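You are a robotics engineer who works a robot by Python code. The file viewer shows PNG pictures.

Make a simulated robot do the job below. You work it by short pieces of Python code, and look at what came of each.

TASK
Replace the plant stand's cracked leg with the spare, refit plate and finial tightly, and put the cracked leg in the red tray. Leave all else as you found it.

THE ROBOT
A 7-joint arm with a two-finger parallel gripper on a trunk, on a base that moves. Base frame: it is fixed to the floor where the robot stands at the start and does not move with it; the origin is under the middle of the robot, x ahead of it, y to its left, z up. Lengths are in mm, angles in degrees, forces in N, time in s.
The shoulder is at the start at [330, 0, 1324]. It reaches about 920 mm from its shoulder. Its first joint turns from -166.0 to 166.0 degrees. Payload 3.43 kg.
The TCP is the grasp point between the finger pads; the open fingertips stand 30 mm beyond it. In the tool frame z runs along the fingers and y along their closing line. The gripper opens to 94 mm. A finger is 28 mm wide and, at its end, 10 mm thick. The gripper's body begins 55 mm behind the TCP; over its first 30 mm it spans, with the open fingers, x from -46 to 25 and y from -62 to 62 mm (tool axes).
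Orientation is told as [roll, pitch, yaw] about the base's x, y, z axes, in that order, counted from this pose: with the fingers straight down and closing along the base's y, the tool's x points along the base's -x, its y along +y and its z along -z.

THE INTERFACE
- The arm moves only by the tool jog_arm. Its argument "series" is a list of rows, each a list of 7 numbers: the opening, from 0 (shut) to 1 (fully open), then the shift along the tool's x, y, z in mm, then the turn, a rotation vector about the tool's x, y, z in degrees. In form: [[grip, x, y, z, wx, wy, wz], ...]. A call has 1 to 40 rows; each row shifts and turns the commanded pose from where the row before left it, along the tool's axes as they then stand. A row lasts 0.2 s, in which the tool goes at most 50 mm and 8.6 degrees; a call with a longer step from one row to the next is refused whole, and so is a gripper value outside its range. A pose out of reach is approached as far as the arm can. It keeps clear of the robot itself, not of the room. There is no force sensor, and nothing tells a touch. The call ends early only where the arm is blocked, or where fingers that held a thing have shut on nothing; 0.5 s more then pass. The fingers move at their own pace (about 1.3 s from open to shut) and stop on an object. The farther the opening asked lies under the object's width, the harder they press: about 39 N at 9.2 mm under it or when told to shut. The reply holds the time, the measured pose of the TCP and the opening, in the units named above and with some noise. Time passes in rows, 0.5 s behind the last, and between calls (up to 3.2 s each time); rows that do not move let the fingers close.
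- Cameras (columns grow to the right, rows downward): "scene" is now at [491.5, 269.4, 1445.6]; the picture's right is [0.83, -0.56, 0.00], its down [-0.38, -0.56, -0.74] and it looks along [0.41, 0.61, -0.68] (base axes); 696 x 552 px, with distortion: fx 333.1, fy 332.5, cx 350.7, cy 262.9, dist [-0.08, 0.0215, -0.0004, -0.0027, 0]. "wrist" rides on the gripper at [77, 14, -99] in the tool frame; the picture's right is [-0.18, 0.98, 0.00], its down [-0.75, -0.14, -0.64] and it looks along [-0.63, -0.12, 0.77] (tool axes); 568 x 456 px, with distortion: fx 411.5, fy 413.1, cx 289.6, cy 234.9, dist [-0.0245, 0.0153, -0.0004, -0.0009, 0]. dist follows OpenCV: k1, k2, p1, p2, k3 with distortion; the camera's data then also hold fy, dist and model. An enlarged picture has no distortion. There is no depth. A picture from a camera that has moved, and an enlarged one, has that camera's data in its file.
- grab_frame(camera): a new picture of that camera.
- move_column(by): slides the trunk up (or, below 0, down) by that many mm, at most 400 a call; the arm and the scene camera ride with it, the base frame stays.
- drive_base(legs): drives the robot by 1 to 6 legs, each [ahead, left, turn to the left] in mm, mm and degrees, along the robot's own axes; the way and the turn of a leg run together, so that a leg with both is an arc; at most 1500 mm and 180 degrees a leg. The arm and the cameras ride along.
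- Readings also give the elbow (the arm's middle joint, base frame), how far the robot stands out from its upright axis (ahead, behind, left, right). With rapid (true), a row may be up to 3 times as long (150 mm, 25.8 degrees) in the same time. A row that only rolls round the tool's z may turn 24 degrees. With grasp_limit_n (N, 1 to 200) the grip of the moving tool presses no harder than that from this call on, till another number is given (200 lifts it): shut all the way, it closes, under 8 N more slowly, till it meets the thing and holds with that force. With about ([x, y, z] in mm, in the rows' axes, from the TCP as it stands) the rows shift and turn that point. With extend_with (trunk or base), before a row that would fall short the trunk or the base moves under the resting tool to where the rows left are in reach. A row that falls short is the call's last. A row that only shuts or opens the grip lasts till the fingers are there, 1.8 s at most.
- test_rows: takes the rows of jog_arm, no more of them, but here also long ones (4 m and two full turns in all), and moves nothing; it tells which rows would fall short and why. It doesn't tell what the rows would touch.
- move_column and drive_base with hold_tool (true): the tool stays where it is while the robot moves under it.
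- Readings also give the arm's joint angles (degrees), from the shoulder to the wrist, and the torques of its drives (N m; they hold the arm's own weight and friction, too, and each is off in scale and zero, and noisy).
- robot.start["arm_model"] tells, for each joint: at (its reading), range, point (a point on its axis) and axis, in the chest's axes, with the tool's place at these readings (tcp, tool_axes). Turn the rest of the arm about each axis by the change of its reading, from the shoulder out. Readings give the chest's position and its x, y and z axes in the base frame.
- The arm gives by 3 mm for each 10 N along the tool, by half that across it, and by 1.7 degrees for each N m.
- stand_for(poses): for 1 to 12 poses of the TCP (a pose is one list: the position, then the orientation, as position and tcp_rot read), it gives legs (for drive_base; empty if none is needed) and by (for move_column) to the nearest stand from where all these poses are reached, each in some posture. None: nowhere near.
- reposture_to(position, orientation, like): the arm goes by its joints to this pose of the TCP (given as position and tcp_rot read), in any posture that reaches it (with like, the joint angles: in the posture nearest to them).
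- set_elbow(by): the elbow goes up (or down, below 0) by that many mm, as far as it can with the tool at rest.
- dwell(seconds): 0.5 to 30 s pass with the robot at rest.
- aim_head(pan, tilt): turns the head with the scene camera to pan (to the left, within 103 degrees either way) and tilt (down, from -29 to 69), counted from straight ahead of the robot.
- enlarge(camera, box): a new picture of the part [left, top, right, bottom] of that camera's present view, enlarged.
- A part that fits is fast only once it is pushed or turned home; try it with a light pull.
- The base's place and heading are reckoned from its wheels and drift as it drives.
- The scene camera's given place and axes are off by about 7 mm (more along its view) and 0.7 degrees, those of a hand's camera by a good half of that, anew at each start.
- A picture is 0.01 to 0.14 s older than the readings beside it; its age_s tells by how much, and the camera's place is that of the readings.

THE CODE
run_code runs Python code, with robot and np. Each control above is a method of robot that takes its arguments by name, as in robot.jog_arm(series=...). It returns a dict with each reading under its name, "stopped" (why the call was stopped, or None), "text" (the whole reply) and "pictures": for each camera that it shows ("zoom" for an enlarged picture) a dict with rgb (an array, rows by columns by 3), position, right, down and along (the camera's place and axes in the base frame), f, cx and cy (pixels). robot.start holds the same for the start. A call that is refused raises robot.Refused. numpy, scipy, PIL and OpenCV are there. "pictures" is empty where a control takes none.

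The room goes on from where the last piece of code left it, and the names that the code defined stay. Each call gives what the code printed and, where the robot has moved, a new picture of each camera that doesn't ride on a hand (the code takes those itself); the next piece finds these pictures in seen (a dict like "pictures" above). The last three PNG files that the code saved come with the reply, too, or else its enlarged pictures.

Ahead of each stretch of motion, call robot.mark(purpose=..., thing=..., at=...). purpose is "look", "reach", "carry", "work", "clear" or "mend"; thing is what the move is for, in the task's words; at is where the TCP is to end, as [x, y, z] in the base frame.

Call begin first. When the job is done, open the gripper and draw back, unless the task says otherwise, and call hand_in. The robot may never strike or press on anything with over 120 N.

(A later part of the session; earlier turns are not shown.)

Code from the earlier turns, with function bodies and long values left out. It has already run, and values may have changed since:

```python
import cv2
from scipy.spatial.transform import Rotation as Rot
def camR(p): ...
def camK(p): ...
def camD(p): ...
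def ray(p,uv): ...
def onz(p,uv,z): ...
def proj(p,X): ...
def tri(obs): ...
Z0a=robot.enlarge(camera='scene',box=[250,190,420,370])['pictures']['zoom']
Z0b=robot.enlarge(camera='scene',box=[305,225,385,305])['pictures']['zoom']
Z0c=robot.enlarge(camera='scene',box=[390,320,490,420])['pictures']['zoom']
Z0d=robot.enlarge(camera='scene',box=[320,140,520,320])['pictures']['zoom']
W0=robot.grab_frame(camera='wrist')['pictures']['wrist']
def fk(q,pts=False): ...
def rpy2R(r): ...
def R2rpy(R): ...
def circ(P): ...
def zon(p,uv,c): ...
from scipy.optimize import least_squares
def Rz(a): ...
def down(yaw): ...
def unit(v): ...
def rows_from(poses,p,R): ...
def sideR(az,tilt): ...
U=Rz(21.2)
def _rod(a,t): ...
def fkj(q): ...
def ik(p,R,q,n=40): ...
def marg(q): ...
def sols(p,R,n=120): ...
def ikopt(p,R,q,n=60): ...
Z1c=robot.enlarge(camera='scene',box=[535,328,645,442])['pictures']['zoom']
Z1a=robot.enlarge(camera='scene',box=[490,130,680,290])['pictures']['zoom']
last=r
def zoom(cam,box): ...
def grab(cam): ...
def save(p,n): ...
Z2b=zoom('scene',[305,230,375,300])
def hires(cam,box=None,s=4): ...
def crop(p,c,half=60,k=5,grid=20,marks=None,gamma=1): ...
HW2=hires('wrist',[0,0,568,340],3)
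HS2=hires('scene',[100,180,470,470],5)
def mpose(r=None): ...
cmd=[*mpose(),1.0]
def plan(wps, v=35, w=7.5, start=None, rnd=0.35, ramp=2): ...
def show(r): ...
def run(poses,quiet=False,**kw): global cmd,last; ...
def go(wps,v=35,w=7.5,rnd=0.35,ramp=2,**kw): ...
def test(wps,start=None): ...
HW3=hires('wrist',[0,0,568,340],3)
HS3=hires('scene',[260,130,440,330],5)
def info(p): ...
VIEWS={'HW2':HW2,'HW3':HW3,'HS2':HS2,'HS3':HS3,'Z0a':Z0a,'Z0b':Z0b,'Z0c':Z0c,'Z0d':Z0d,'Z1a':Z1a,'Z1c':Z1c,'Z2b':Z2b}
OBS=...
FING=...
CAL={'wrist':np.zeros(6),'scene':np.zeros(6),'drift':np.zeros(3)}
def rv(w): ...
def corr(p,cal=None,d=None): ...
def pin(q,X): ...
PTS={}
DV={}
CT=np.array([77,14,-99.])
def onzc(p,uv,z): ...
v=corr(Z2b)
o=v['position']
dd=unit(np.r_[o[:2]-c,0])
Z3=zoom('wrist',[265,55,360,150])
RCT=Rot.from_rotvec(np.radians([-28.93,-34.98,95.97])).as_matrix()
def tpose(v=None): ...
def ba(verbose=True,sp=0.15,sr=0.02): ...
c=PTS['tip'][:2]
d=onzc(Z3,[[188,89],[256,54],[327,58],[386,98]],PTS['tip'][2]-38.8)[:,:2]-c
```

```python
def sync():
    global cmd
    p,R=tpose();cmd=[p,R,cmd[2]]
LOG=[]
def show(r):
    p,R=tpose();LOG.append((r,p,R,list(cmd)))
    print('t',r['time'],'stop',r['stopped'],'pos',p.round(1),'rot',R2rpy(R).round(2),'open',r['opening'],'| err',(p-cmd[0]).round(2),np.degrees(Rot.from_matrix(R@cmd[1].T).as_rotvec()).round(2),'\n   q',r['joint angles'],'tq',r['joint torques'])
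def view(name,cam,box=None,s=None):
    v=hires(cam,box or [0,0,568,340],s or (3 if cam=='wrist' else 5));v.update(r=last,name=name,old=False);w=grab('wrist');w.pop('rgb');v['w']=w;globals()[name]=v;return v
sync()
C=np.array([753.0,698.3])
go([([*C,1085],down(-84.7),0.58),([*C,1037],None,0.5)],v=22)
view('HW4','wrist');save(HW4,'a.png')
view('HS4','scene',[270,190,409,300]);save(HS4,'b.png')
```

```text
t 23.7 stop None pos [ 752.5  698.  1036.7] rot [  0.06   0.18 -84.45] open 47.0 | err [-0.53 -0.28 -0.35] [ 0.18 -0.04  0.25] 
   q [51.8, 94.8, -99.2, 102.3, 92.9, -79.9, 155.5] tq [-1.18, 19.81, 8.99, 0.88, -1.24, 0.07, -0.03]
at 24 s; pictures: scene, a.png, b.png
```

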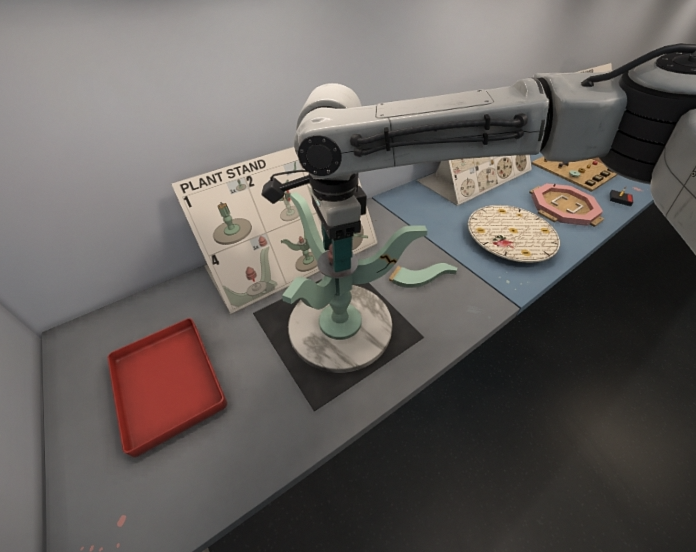

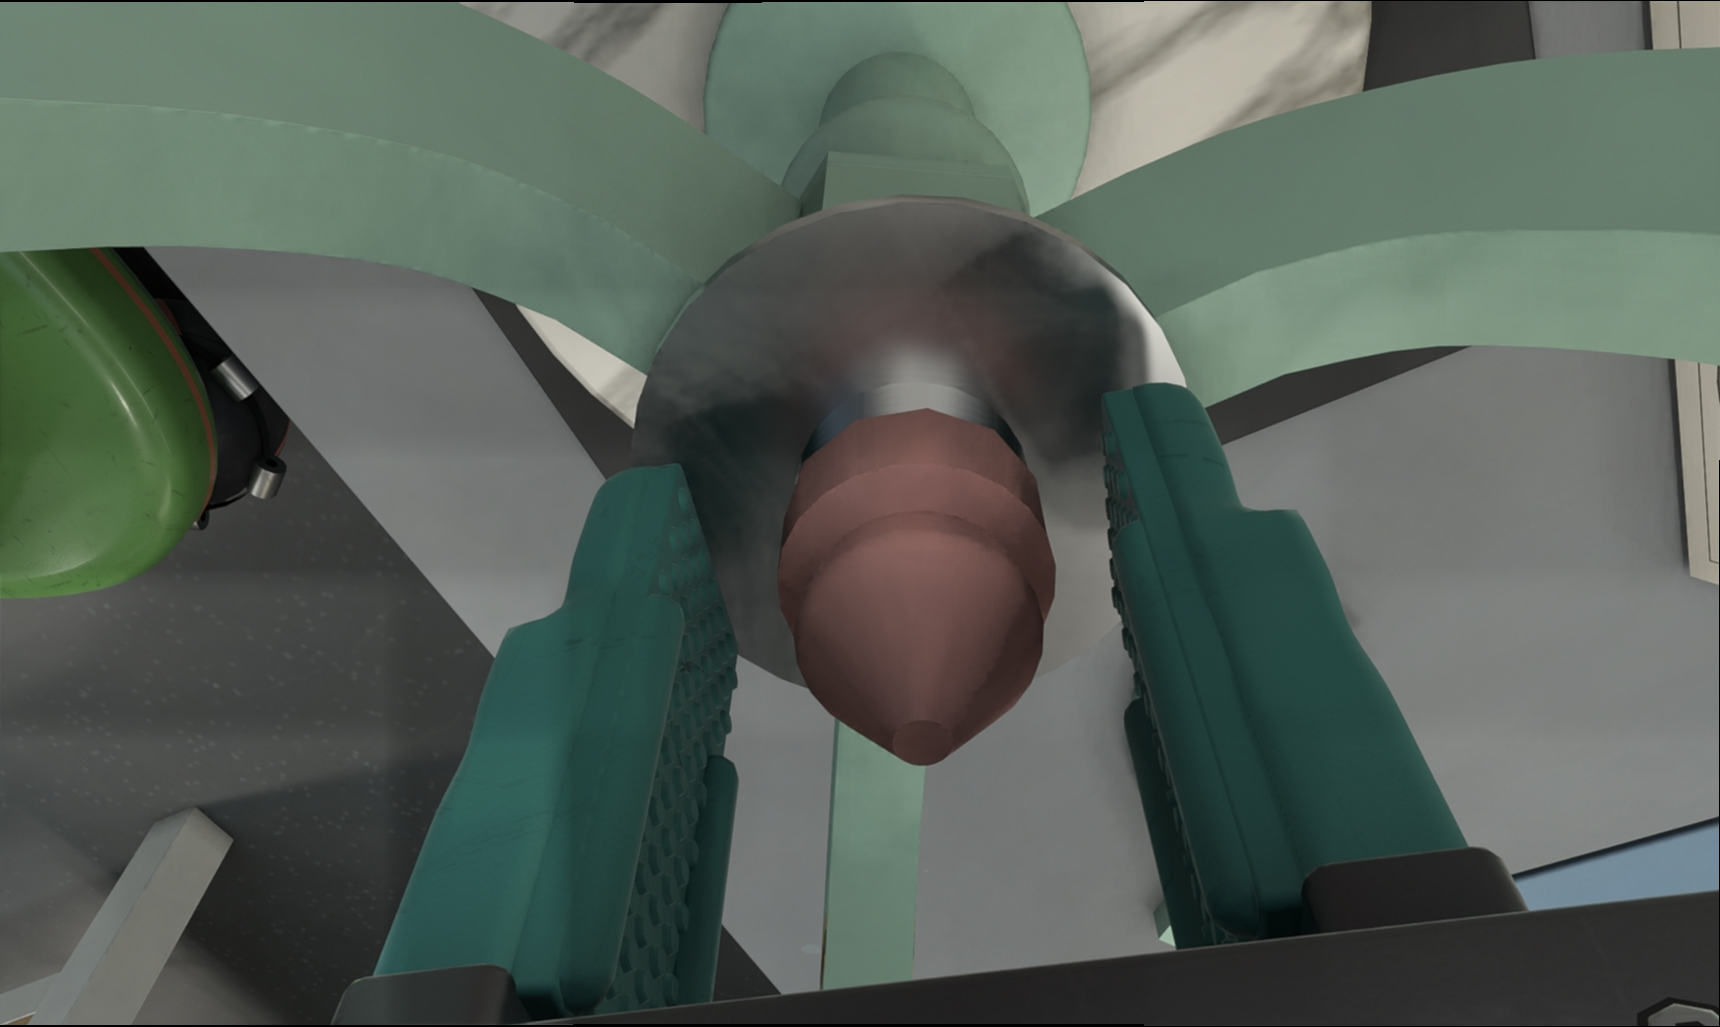

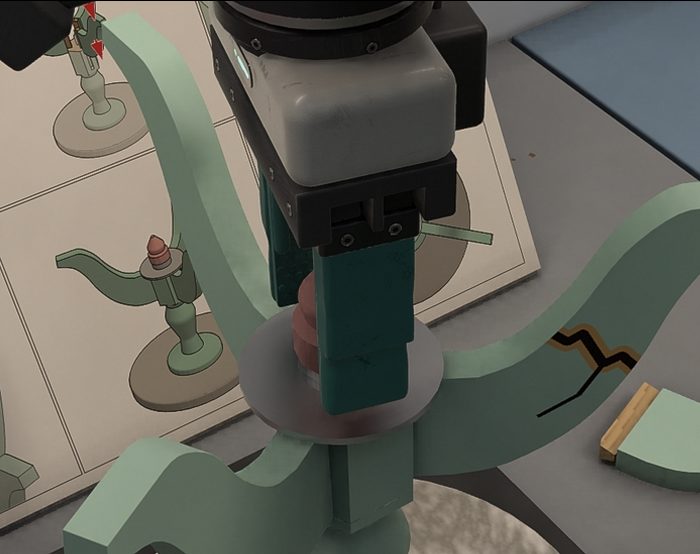

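```python
VIEWS.update(HW4=HW4,HS4=HS4)
print('pred tip',pin(corr(HW4),PTS['tip']))
OBS['tip']['HW4']=(922.5,742.5);OBS['crk']['HS4']=(537,416)
FING+=[('HW4',1,-1,47,(680,464)),('HW4',1,1,47,(1103,394)),('HS4',1,1,47,(277,307))]
print('pred d5',pin(corr(HW4),PTS['d5']),pin(corr(HW4),PTS['sp_t2']))
OBS['d5']['HW4']=(811,949);OBS['sp_t2']['HW4']=(1158,937)
ba()
p,R=tpose();print('tip in tool',R.T@(PTS['tip']-p))
```

```text
pred tip [917.79 736.05]
pred d5 [806.67 947.62] [1156.58  937.25]
M1 [681.6 533.1 802.3] {}
M2 [933.8 628.8 801.9] {}
M3 [837.9 880.9 801.9] {}
M4 [586.1 784.6 801.8] {}
C1 [994.7 617.6 854.5] {}
tip [ 753.1  698.  1045. ] {}
sp_rt [883.  509.3 813.6] {}
sp_rb [849.1 545.5 812.6] {'HS2': [-0.9, -3.0]}
sp_t1 [844.1 373.8 813.8] {}
sp_t2 [836.  379.3 813.3] {}
d1 [778.3 263.7 800.7] {}
d2 [797.2 274.6 800.1] {}
d3 [809.  245.7 800.4] {}
d4 [763.  234.5 800.4] {}
d5 [692.6 368.  800.1] {'HW4': [-1.7, -0.6]}
f_nt [ 722.7  552.6 1060.8] {}
f_nb [ 722.5  550.7 1051.1] {}
f_ft [ 736.1  550.3 1061.2] {}
crk [734.8 630.3 970.7] {}
g1 [ 633.4  786.  1061.2] {'Z0a': [-0.8, 1.8]}
g2 [ 641.9  796.9 1061.5] {}
h1 [ 892.7  743.  1061.7] {}
fing HW3 -1 1 [ 0.9 -5.5]
fing HS4 1 1 [4.2 0.5]
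cost 33.77225653015616 {'wrist': array([-3.59, -1.85, -0.89, -0.23,  0.15, -0.21]), 'scene': array([ 1.63, -9.93, -0.75,  0.06,  0.2 ,  0.54]), 'drift': array([  5.25, -11.64,   0.27])} [13.83 29.61  0.94] 
sd [0.2  0.62 0.95 0.06 0.05 0.07 0.58 0.81 0.81 0.05 0.06 0.04 0.98 1.22 0.08 0.15 0.93 0.22] 
sd tip [0.19 0.25 1.01]
{'HW2': array([ 0.04, -0.11,  0.06, -0.01,  0.  , -0.01]), 'HW3': array([ 0.08, -0.05,  0.04, -0.  , -0.01,  0.01]), 'HW4': array([-0.16,  0.12, -0.09,  0.  ,  0.01, -0.01])}
tip in tool [-0.07  0.64 -8.34]
at 24 s; pictures: none, as the robot has not moved
```

```python
def grip(g,**kw): return run([(g,cmd[0],cmd[1])],**kw)
def snap(n='a.png',box=[270,190,409,300],wbox=[170,60,454,288]):
    a=zoom('wrist',wbox);b=zoom('scene',box);A,B=a['rgb'],b['rgb'];h=max(len(A),len(B))
    pad=lambda X:np.pad(X,((0,h-len(X)),(0,0),(0,0)))
    save(np.hstack([pad(A),pad(B)]),n);a['cam']='wrist';b['cam']='scene';return a,b
robot.mark(purpose='work',thing='finial',at=[*C,1037])
grip(0)
snap('a.png')
go([([*C,1037.2],down(-44.7),0)],w=8,ramp=1)
_=snap('b.png')
```

```text
t 24.7 stop None pos [ 752.4  697.9 1036.6] rot [  0.38   0.14 -84.57] open 29.5 | err [-0.62 -0.37 -0.38] [ 0.18 -0.36  0.13] 
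   q [51.9, 94.8, -99.3, 102.5, 92.4, -79.7, 155.8] tq [-1.05, 18.75, 9.38, 1.37, -0.31, -0.5, -0.11]
t 26.5 stop None pos [ 751.6  698.7 1038.6] rot [  0.22  -0.07 -44.68] open 29.5 | err [-1.43  0.38  1.45] [ 0.1  -0.21  0.02] 
   q [52.0, 94.1, -98.8, 102.3, 92.1, -80.4, 115.8] tq [0.51, 20.82, 9.35, -0.25, -1.37, -0.29, -0.1]
at 26 s; pictures: scene, a.png, b.png
```

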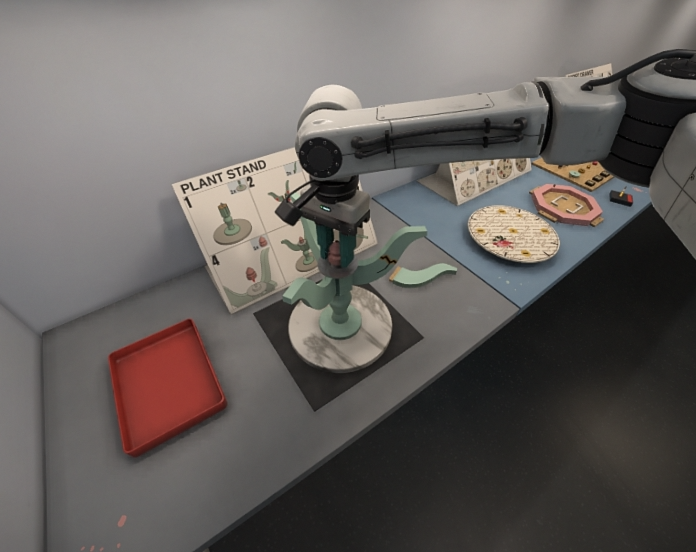

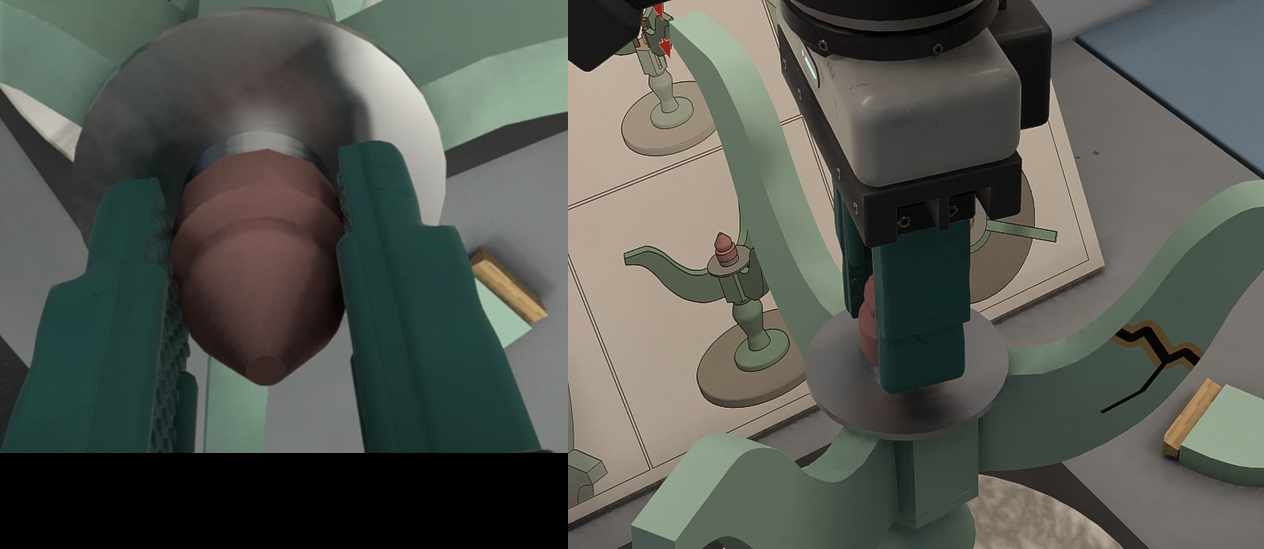

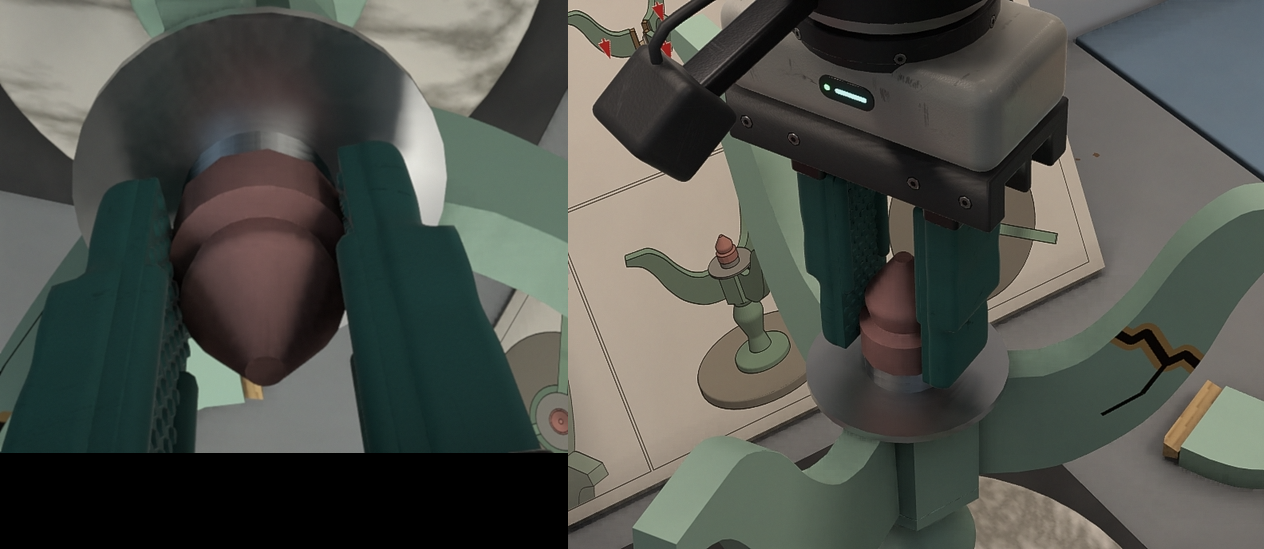

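```python
Z5=zoom('scene',[305,230,375,300]);Z5['cam']='scene';save(Z5,'a.png');print(info(Z5),[l[0]['chest position'] for l in LOG])
v=corr(Z5)
for z in (1045,1046,1047): print(z,pin(v,[*C,z]))
print(last['text'])
```

```text
{'position': [331.7, 782.0, 1393.8], 'right': [-0.2384, -0.9712, 0.0002], 'down': [-0.6737, 0.1652, -0.7203], 'along': [0.6995, -0.1718, -0.6936], 'f': 2605.2, 'cx': 431.6, 'cy': 257.9, 'age_s': 0.098, 'cam': 'scene'} [[212.4, 580.4, 1272.8], [212.6, 580.5, 1272.8], [211.4, 581.6, 1273.1]]
1045 [322.38  89.57]
1046 [322.22  85.95]
1047 [322.07  82.32]
time: 26.5
position: [751.1, 698.0, 1035.9]
tcp_rot: [0.2, 0.0, -44.7]
opening: 29.5
joint angles: [52.0, 94.1, -98.8, 102.3, 92.1, -80.4, 115.8]
joint torques: [0.51, 20.82, 9.35, -0.25, -1.37, -0.29, -0.1]
elbow: [548.0, 421.7, 1293.5]
joints allow a turn about the tool's z of: [60.0, -280.0]
trunk travel left (down, up): [-468.0, 142.0]
robot x, y, heading: [-95.1, 460.8, 20.8]
stands out: [929.0, 450.0, 315.0, 346.0]
chest position: [211.4, 581.6, 1273.1]
chest axes: [[0.9322, 0.362, -0.0003], [-0.362, 0.9322, 0.0], [0.0003, 0.0001, 1.0]]
head pan, tilt: [-35.0, 43.9]
at 26 s; pictures: a.png
```

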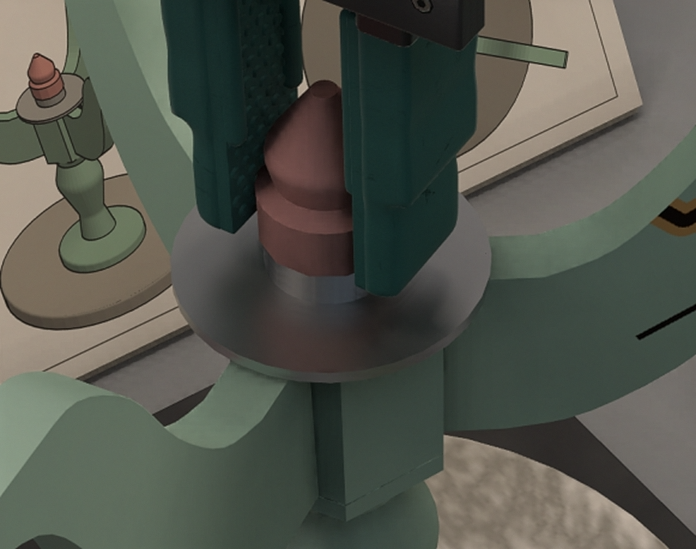

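```python
def spin(deg,dz,g=None,w=20,**kw):
    g=cmd[2] if g is None else g
    n=int(np.ceil(abs(deg)/w))+1;pr=np.ones(n);pr[0]=pr[-1]=0.5;s=np.cumsum(pr)/pr.sum()
    p,R=cmd[0],cmd[1]
    return run([(g,p-R[:,2]*dz*t,R@Rz(-deg*t)) for t in s],**kw)
def shift(ref,z,box):
    x0,y0,x1,y1=box;T=cv2.cvtColor(ref['rgb'][y0:y1,x0:x1],cv2.COLOR_RGB2GRAY);I=cv2.cvtColor(z['rgb'],cv2.COLOR_RGB2GRAY)
    m=cv2.matchTemplate(I,T,cv2.TM_CCOEFF_NORMED);y,x=np.unravel_index(m.argmax(),m.shape)
    sub=lambda a,b,c:0.5*(a-c)/(a-2*b+c)
    return np.array([x+sub(*m[y,x-1:x+2])-x0,y+sub(*m[y-1:y+2,x])-y0]),m.max()
try:
    spin(280,2.2)
    Z6=zoom('scene',[305,230,375,300]);Z6['cam']='scene';save(Z6,'a.png');print(shift(Z2b,Z6,[300,440,460,535]),shift(Z2b,Z5,[300,440,460,535]),last['position'])
    view('HW6','wrist');save(HW6,'b.png')
except robot.Refused as e: print('refused',e)
```

```text
t 29.8 stop None pos [ 753.8  697.9 1037.9] rot [   0.33    0.28 -124.32] open 29.4 | err [ 0.77 -0.42 -1.45] [ 0.04 -0.43  0.38] 
   q [52.3, 91.9, -96.5, 102.5, 90.2, -83.1, -164.5] tq [0.62, 22.05, 10.9, 1.88, -0.49, -1.3, -0.07]
(array([ 1.58, -6.09]), np.float32(0.9623539)) (array([ 0.88, -4.09]), np.float32(0.9666009)) [753.1, 698.1, 1037.9]
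at 30 s; pictures: scene, a.png, b.png
```

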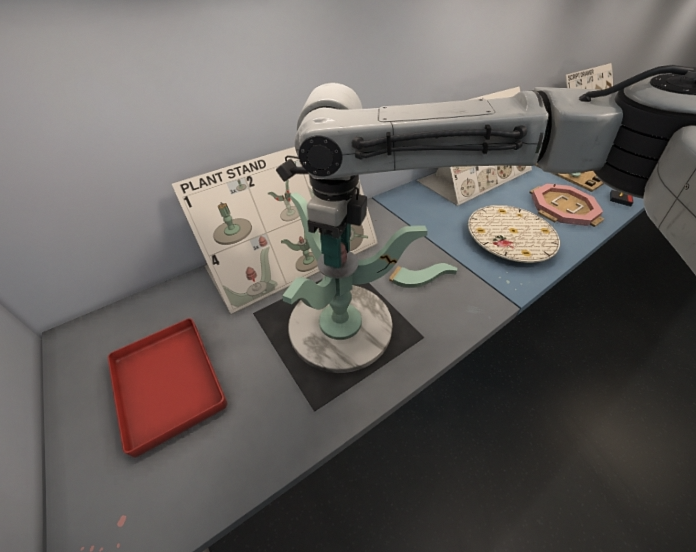

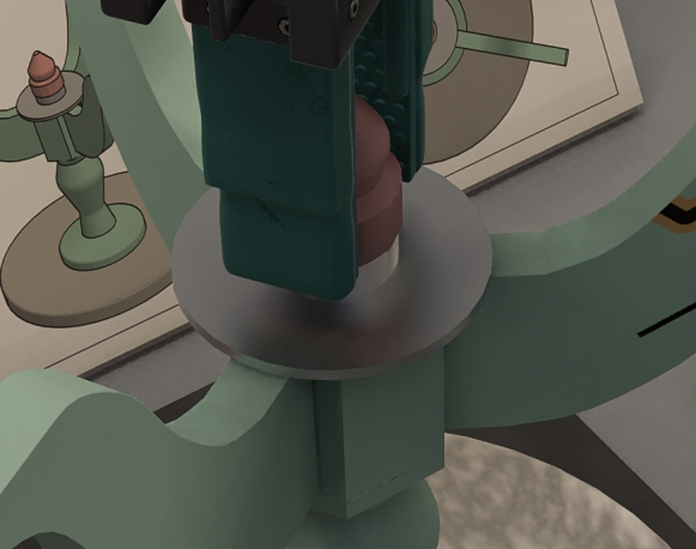

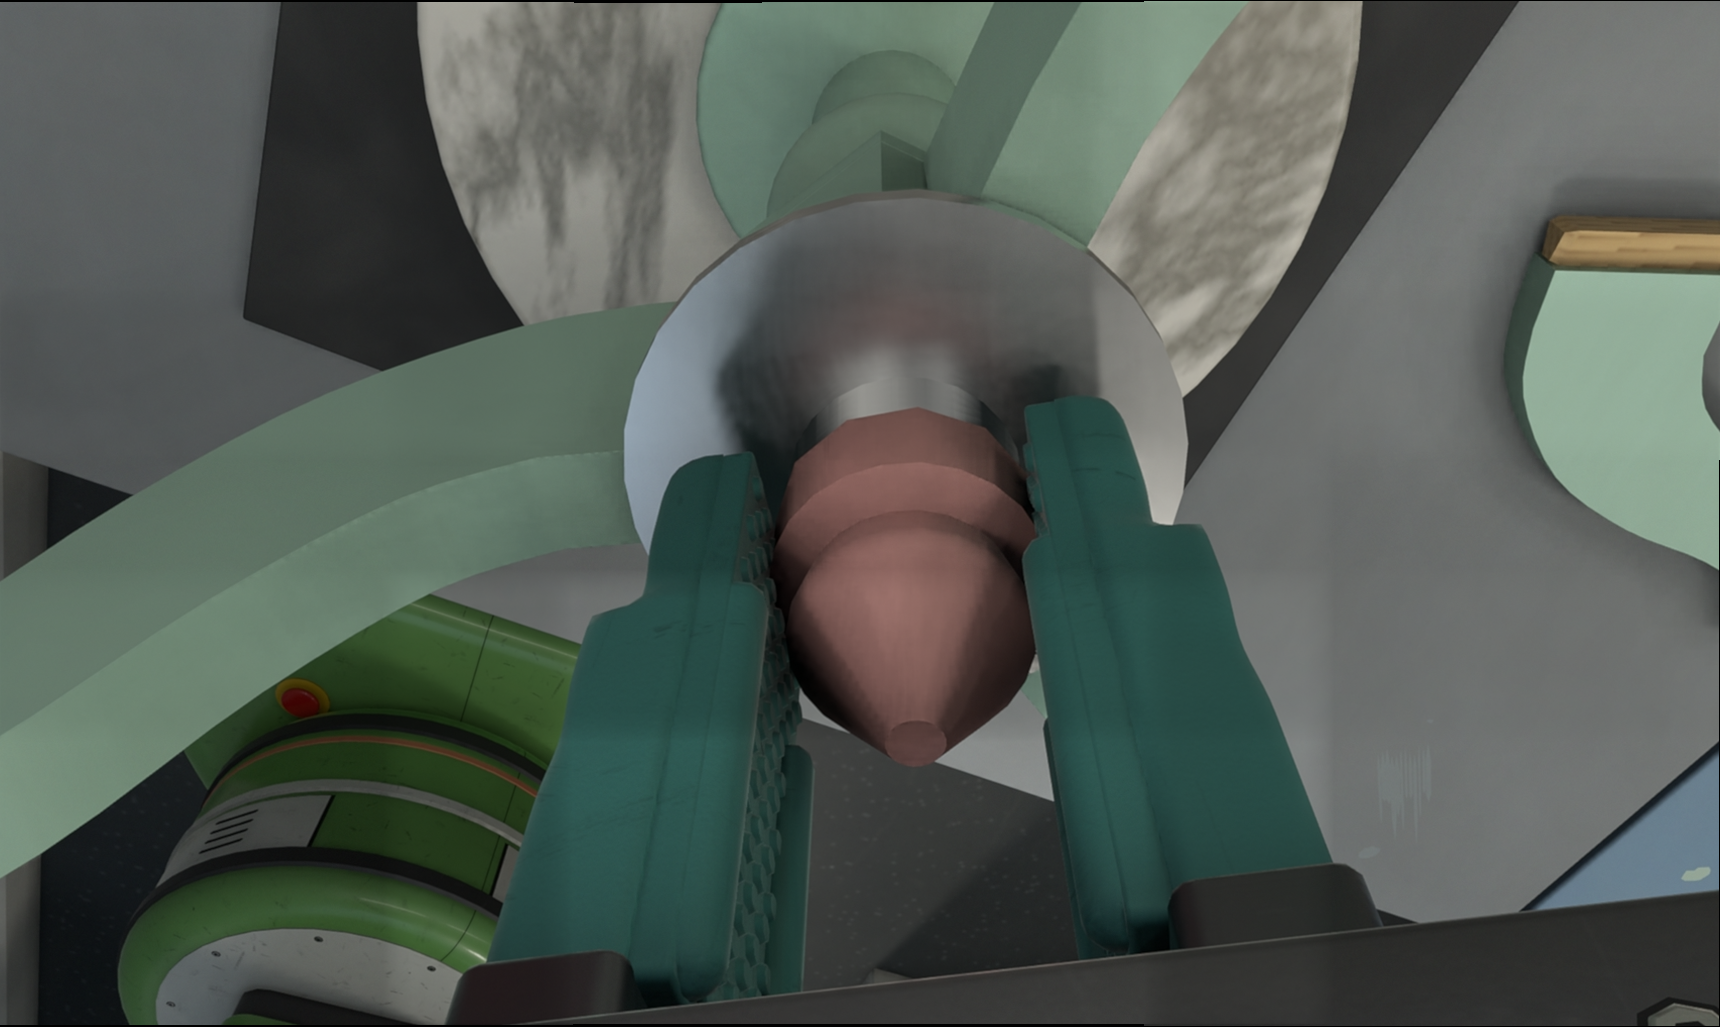

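```python
def spin_poses(st,deg,dz,g,w=22):
    n=int(np.ceil(abs(deg)/w))+1;pr=np.ones(n);pr[0]=pr[-1]=0.5;s=np.cumsum(pr)/pr.sum()
    return [(g,st[0]+np.array([0,0,dz*t]),st[1]@Rz(-deg*t)) for t in s]
def zs():
    z=zoom('scene',[305,230,375,300]);z['cam']='scene';return z
GO=0.43
run([(GO,cmd[0],cmd[1])]+spin_poses(cmd,-330,-1.3,GO))
Z7=zs();save(Z7,'a.png');print('static',shift(Z2b,Z7,[300,440,460,535]),last['position'])
run([(0,cmd[0],cmd[1])]+spin_poses(cmd,330,3.4,0))
Z8=zs();save(Z8,'b.png');print('static',shift(Z6,Z8,[300,440,460,535]),'finger',shift(Z6,Z8,[190,100,360,240]),'finial',shift(Z6,Z8,[358,90,410,230]),last['position'])
turned=320+330
```

```text
t 34.1 stop None pos [ 752.6  698.1 1040.4] rot [  0.05  -0.06 -94.72] open 40.6 | err [-0.42 -0.2   2.27] [-0.07 -0.04 -0.02] 
   q [51.6, 95.4, -99.6, 102.2, 93.3, -79.6, 165.7] tq [-0.85, 19.31, 9.91, -0.07, -1.14, 0.04, -0.13]
static (array([ 0.2 , -5.09]), np.float32(0.9652577)) [750.9, 697.9, 1038.6]
t 38.4 stop None pos [ 753.8  697.9 1039.6] rot [   0.15    0.24 -124.27] open 30.1 | err [ 0.82 -0.45 -1.86] [ 0.12 -0.26  0.43] 
   q [52.3, 92.3, -96.4, 102.3, 90.8, -83.1, -164.6] tq [-1.36, 20.16, 9.75, 1.17, -0.73, -0.42, -0.11]
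static (array([-1.05, -1.35]), np.float32(0.9942926)) finger (array([-1.6 , -9.15]), np.float32(0.9894605)) finial (array([-1.73, -7.94]), np.float32(0.96902347)) [751.9, 697.7, 1039.5]
at 38 s; pictures: scene, a.png, b.png
```

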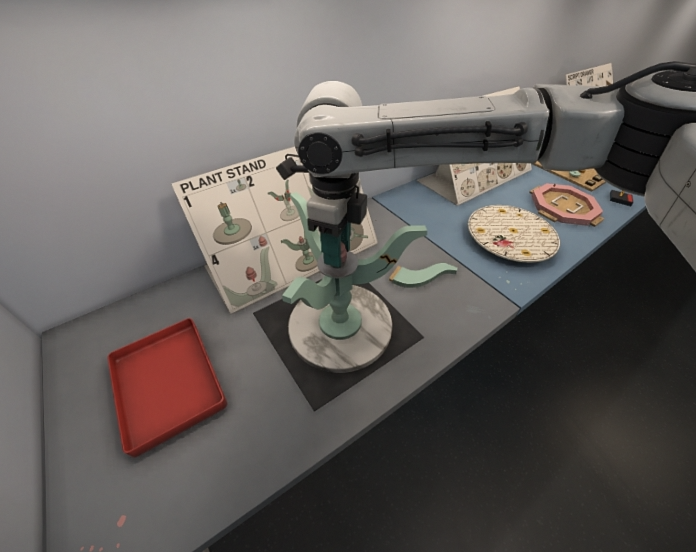

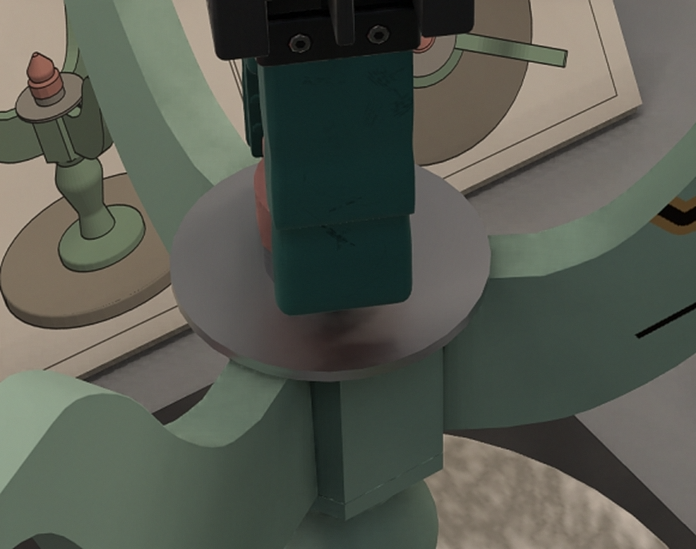

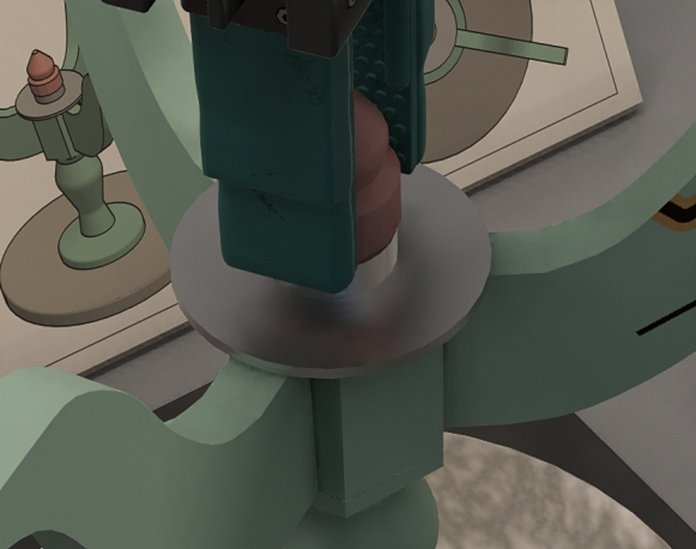

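```python
print('finial first stroke',shift(Z6,Z2b,[358,90,410,230]),shift(Z6,Z2b,[420,160,500,330]))
run([(0,cmd[0]+[0,0,1.5],cmd[1]),(0,cmd[0]+[0,0,3],cmd[1])])
Z9=zs();save(Z9,'b.png');print('static',shift(Z8,Z9,[300,440,460,535]),'finger',shift(Z8,Z9,[190,100,360,240]),'finial',shift(Z8,Z9,[358,90,410,230]),last['position'])
```

```text
finial first stroke (array([276.73, -29.51]), np.float32(0.72600394)) (array([-1.14,  6.12]), np.float32(0.7387708))
t 38.9 stop None pos [ 753.8  697.9 1039.7] rot [   0.14    0.22 -124.22] open 30.1 | err [ 0.84 -0.43 -4.82] [ 0.1  -0.24  0.48] 
   q [52.3, 92.3, -96.4, 102.4, 90.8, -83.1, -164.6] tq [-0.48, 23.96, 12.61, 1.87, -0.99, -0.56, 0.01]
static (array([-0.07,  0.  ]), np.float32(0.99831873)) finger (array([1.27, 0.62]), np.float32(0.9945604)) finial (array([-0.03, -0.5 ]), np.float32(0.99224377)) [751.9, 697.7, 1039.6]
at 39 s; pictures: scene, b.png
```

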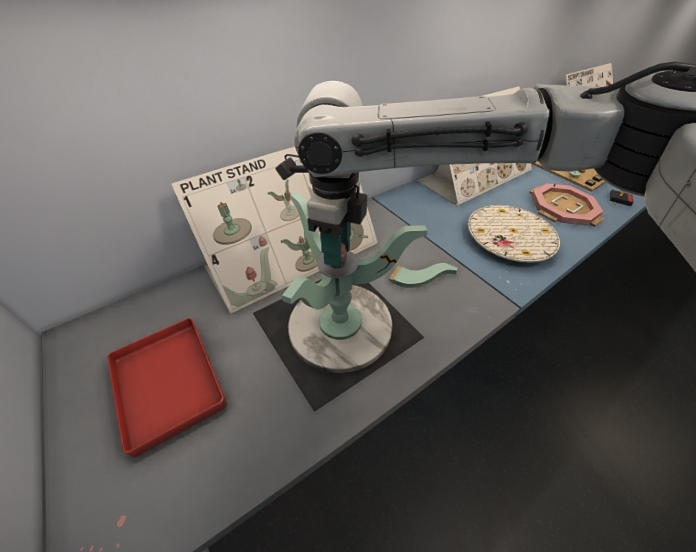

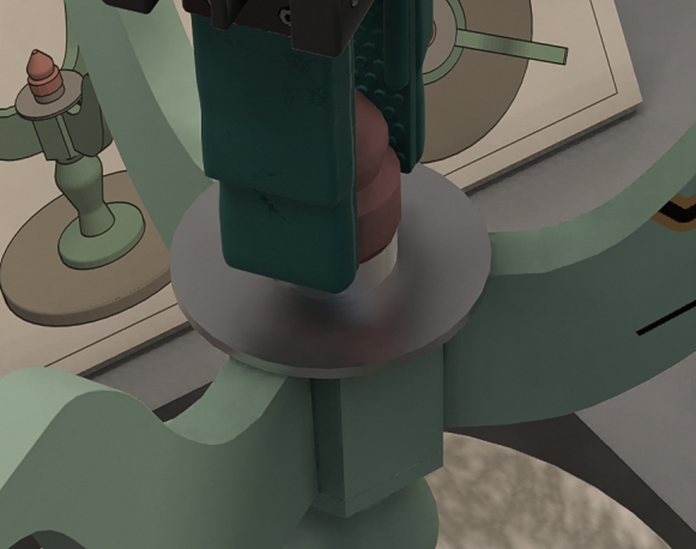

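```python
def unscrew(zg):
    global turned
    st=[np.r_[C,zg],cmd[1]]
    P=[(0,np.r_[C,zg],cmd[1]),(GO,st[0],st[1])]+spin_poses(st,-330,0,GO)
    st=[P[-1][1],P[-1][2]]
    P+=[(0,st[0],st[1])]+spin_poses(st,330,4.8,0)
    run(P);turned+=330
unscrew(1040.5)
Z10=zs();save(Z10,'b.png');print('static',shift(Z9,Z10,[300,440,460,535]),'finger',shift(Z9,Z10,[190,100,360,240]),'finial',shift(Z9,Z10,[358,90,410,230]),last['position'])
```

```text
t 47.3 stop None pos [ 753.5  698.3 1043. ] rot [   0.28    0.25 -124.39] open 30.7 | err [ 0.51  0.05 -2.31] [ 0.05 -0.38  0.31] 
   q [52.4, 92.3, -96.2, 102.5, 90.7, -83.2, -164.4] tq [-0.84, 22.61, 11.3, 2.27, -0.84, -0.21, 0.05]
static (array([0.19, 3.68]), np.float32(0.9961462)) finger (array([-1.7 , -4.29]), np.float32(0.9881191)) finial (array([-0.44, -4.  ]), np.float32(0.950579)) [751.5, 697.3, 1042.6]
at 47 s; pictures: scene, b.png
```

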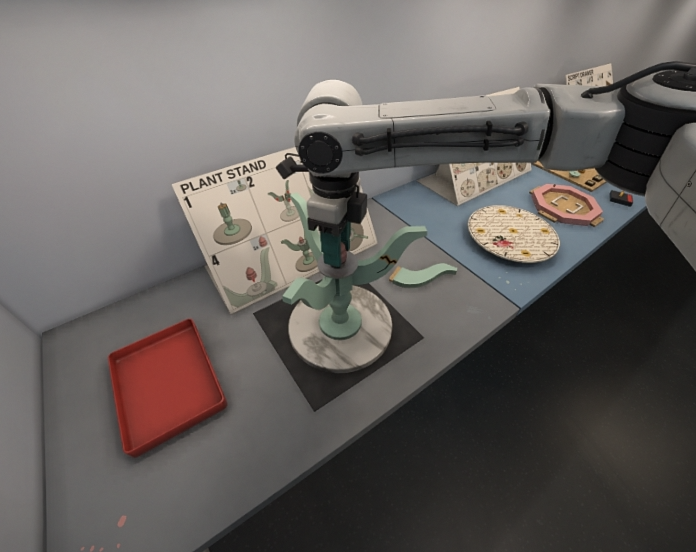

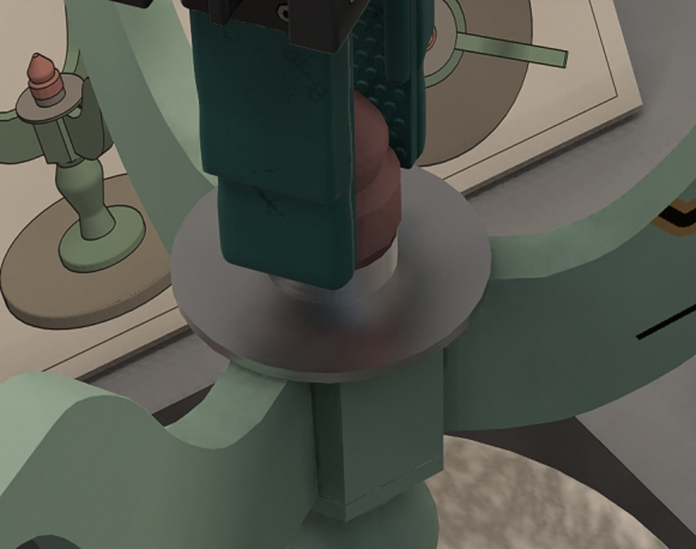

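```python
view('HW10','wrist',[200,40,420,280]);save(HW10,'a.png');print(HW10['cx']-HW6['cx'],HW10['cy']-HW6['cy'])
save(np.hstack([crop(z,(375,200),110,2.2,gamma=0.6)[:,100:380] for z in (Z2b,Z6,Z8,Z10)]),'b.png')
```

```text
-605.0 -123.0
at 47 s; pictures: a.png, b.png
```

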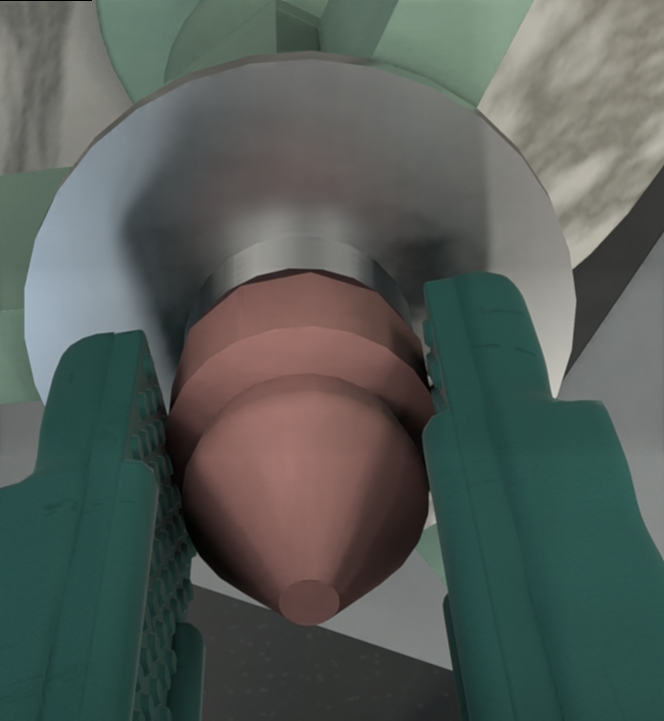

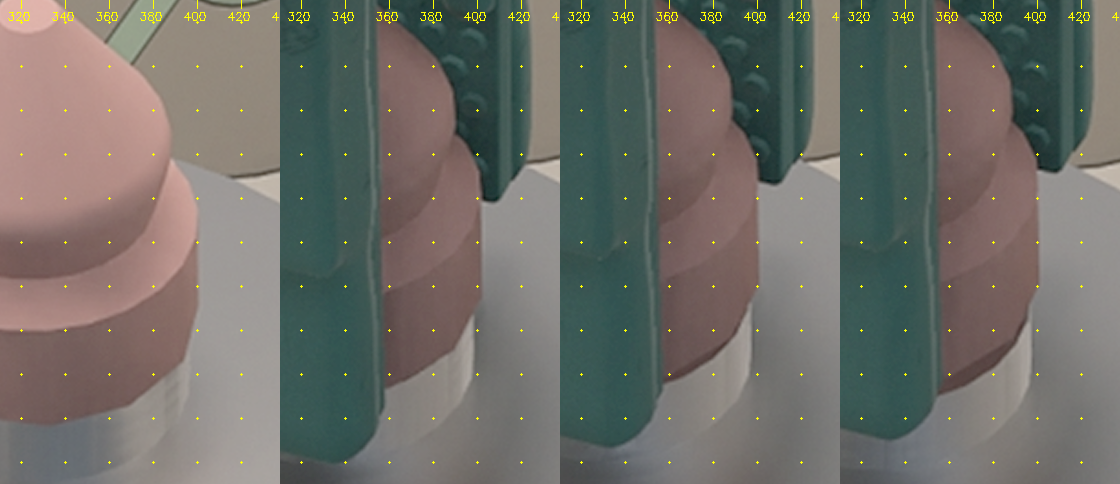

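```python
def unscrew():
    global turned
    zg=1035.8+turned/360*1.5
    st=[np.r_[C,zg],cmd[1]]
    P=[(GO,np.r_[C,zg+2],cmd[1]),(GO,np.r_[C,zg+2],cmd[1])]+spin_poses([np.r_[C,zg+2],cmd[1]],-330,-2,GO)
    st=[P[-1][1],P[-1][2]]
    P+=[(0,st[0],st[1])]+spin_poses(st,330,5.6,0)
    run(P);turned+=330
ZZ=[Z10]
def chk():
    z=zs();print('turned',turned,'static',shift(ZZ[-1],z,[300,440,460,535]),'finger',shift(ZZ[-1],z,[190,100,360,240]));ZZ.append(z)
    w=hires('wrist',[200,40,420,280],3)
    save(np.hstack([crop(z,(345,200),120,3,gamma=0.6)[:,100:620] for z in ZZ[-2:]]+[w['rgb'][:720]]),'b.png');return w
unscrew();w=chk()
```

```text
t 55.7 stop None pos [ 753.9  696.6 1041.8] rot [   0.29    0.23 -124.43] open 29.6 | err [ 0.86 -1.75 -3.67] [ 0.03 -0.37  0.27] 
   q [52.3, 92.2, -96.0, 102.5, 90.6, -83.5, -164.3] tq [-1.53, 25.06, 14.25, 1.81, -1.29, -0.31, -0.02]
turned 1310 static (array([ 0.21, -4.27]), np.float32(0.995867)) finger (array([ 0.96, -3.56]), np.float32(0.9957192))
at 56 s; pictures: scene, b.png
```

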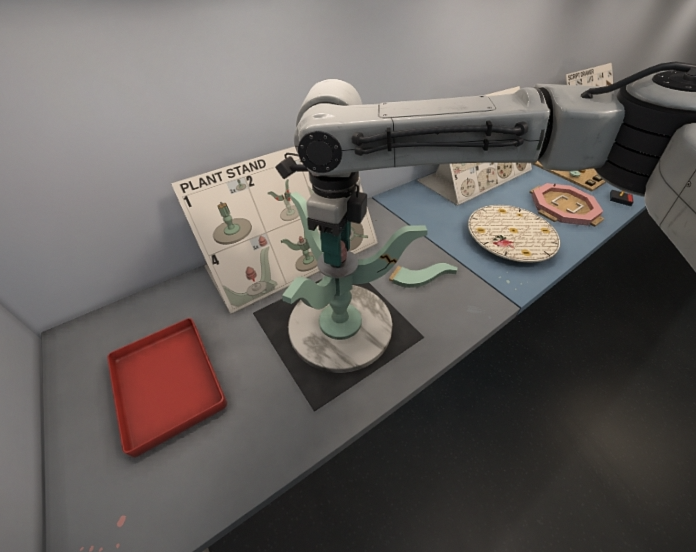

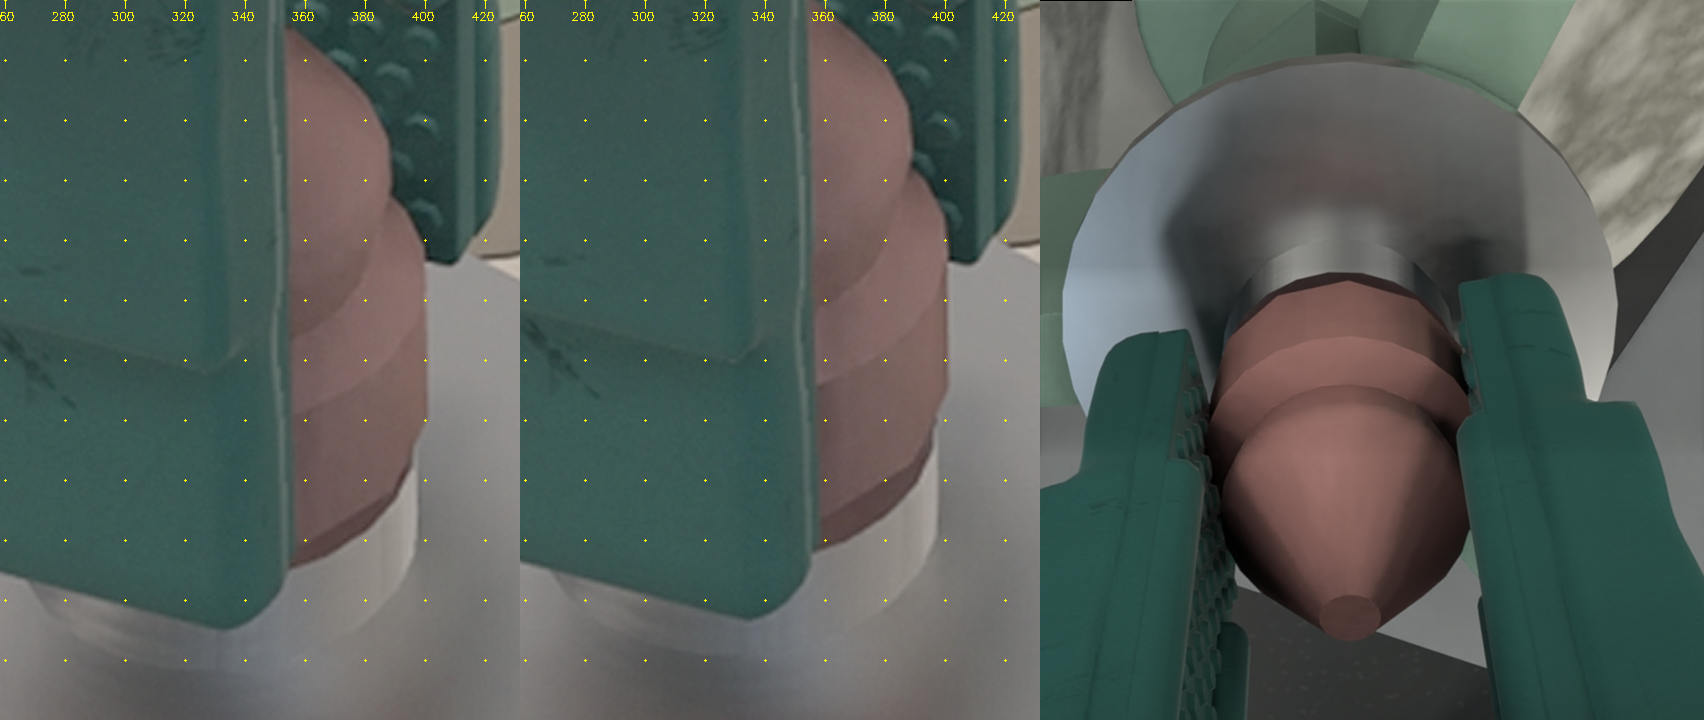

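```python
unscrew();w=chk()
```

```text
t 64.2 stop None pos [ 754.   697.  1048.9] rot [   0.14    0.18 -124.52] open 30.4 | err [ 1.01 -1.28  2.06] [ 0.07 -0.22  0.18] 
   q [52.5, 92.1, -94.6, 102.4, 90.9, -84.9, -164.5] tq [-2.54, 19.35, 9.52, -0.15, -1.2, -0.04, -0.17]
turned 1640 static (array([-0.81, -2.56]), np.float32(0.9941355)) finger (array([ -0.82, -29.58]), np.float32(0.97211254))
at 64 s; pictures: scene, b.png
```

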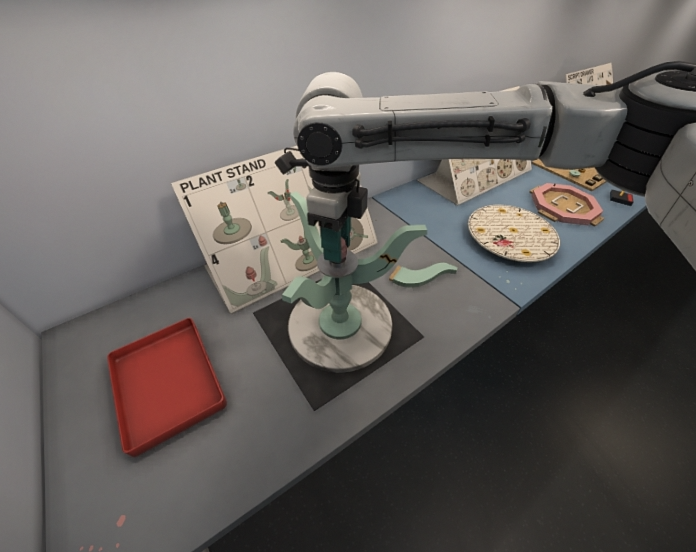

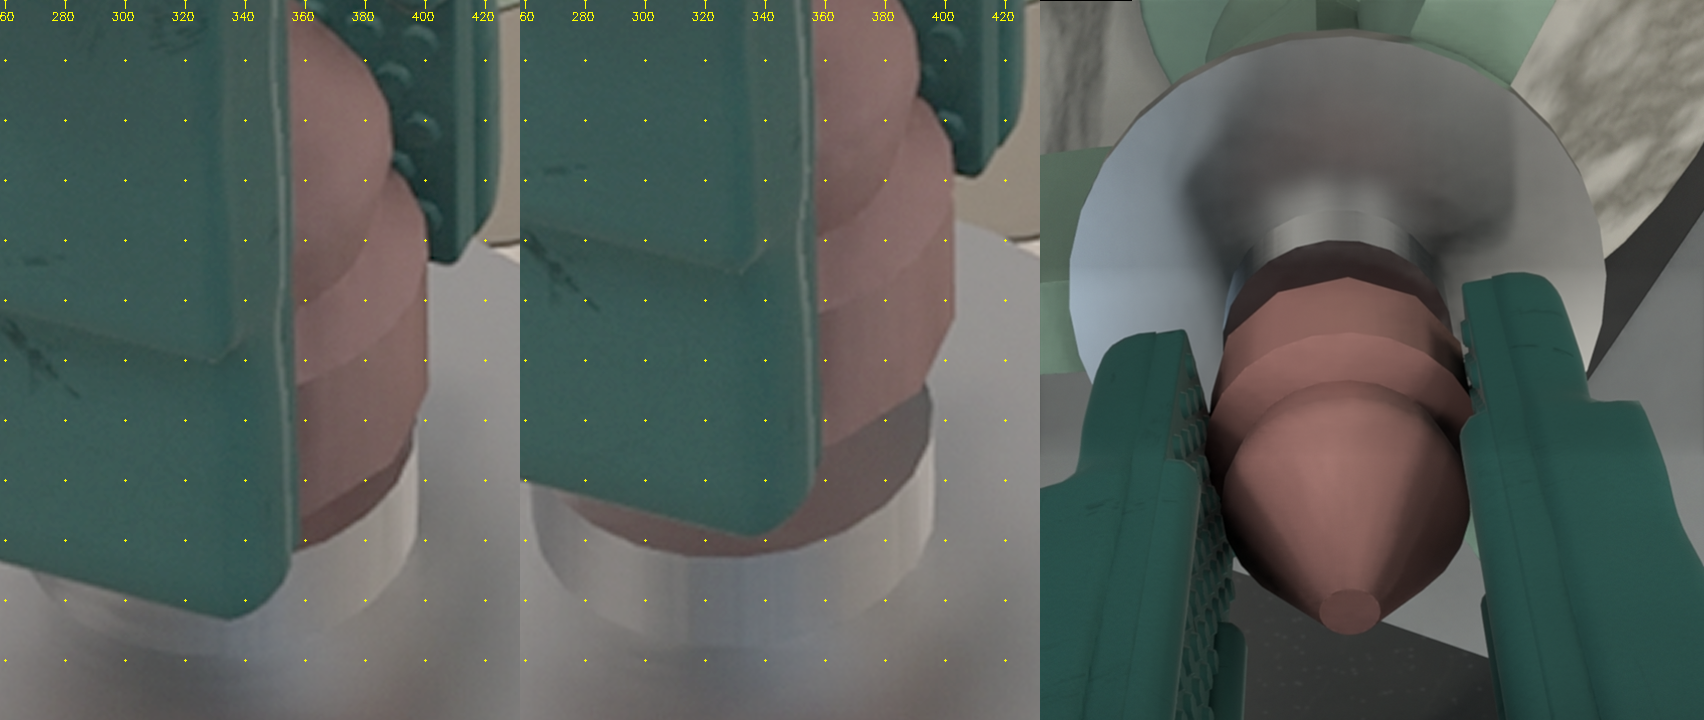

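```python
print('edge',(onzc(HS2,[[1095,1508],[1935,868]],800.3)@U)[:,:2],(onzc(HW3,[[660,894]],800.3)@U)[:2])
for k in ('f_nt','f_ft','g1','g2','h1'):
    d=PTS[k][:2]-C;print(k,np.hypot(*d),np.degrees(np.arctan2(d[1],d[0])))
LEGP=np.array([[20,993],[42,993],[70,1012],[90,1040],[112,1061],[130,1061],[148,1061],[150,1051],[110,1025],[90,985],[60,955],[20,943]])
def standpts(azs=(-99.2,20.8,140.8)): return np.array([[C[0]+r*np.cos(np.radians(a)),C[1]+r*np.sin(np.radians(a)),z] for a in azs for r,z in LEGP])
def chest(): return np.array(last['chest position']),np.array(last['chest axes']).T
def segd(X,a,b):
    t=np.clip((X-a)@(b-a)/((b-a)@(b-a)),0,1);return np.linalg.norm(X-a-t[:,None]*(b-a),axis=1).min()
def clear(q,X=None):
    X=standpts() if X is None else X
    o,Rc=chest();p,Rt,P,J=fkj(q);P=P@Rc.T+o;a5=Rc@J[3:,4];w0=P[4]+a5*((P[5]-P[4])@a5);zt=Rc@Rt[:,2]
    return dict(upper=round(segd(X,P[1],P[3])-75),fore=round(segd(X,P[4]-a5*100,w0)-55),wrist=round(segd(X,w0,P[5])-60),hand=round(segd(X,P[5],P[5]+zt*110)-65),elbow=P[3].round())
def ikb(p,R,q=None):
    o,Rc=chest();return ik(Rc.T@(np.array(p)-o),Rc.T@R,last['joint angles'] if q is None else q)
FP=np.array([690,392.]);PP=np.array([768,364.])
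q=None
for p,R in [([*C,1120],down(235)),([*FP,1120],down(133)),([*FP,950],down(133)),([*FP,831],down(133)),([*PP,834],down(136))]:
    q=ikb(p,R,q);print(q.round(),clear(q))
print(test([([*C,1120],None,0),([*FP,1120],down(133),0),([*FP,831],None,0)]))
```

```text
edge [[755.18 581.49]
 [752.15 188.04]] [753.06  14.42]
f_nt 148.85217787705074 -101.73197263807144
f_ft 148.97341168480767 -96.53199905598419
g1 148.2651651473475 143.75942900010136
g2 148.47490864725577 138.41208258544748
h1 146.64813874362093 17.740222520479733
[  52.   98.  -89.  102.   98.  -90. -164.] {'upper': 269, 'fore': 215, 'wrist': 210, 'hand': 125, 'elbow': array([ 547.,  422., 1322.])}
[ 91. 101. -91. 111. 100. -85. -92.] {'upper': 443, 'fore': 243, 'wrist': 238, 'hand': 161, 'elbow': array([ 376.,  253., 1345.])}
[  88.   88. -107.  109.   83.  -74.  -90.] {'upper': 407, 'fore': 114, 'wrist': 109, 'hand': 98, 'elbow': array([ 390.,  252., 1250.])}
[  85.   78. -117.   99.   73.  -66.  -92.] {'upper': 372, 'fore': 83, 'wrist': 78, 'hand': 99, 'elbow': array([ 400.,  272., 1178.])}
[  74.   77. -112.   77.   82.  -66. -108.] {'upper': 305, 'fore': 75, 'wrist': 70, 'hand': 126, 'elbow': array([ 456.,  314., 1177.])}
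every row is in reach
at 64 s; pictures: scene
```

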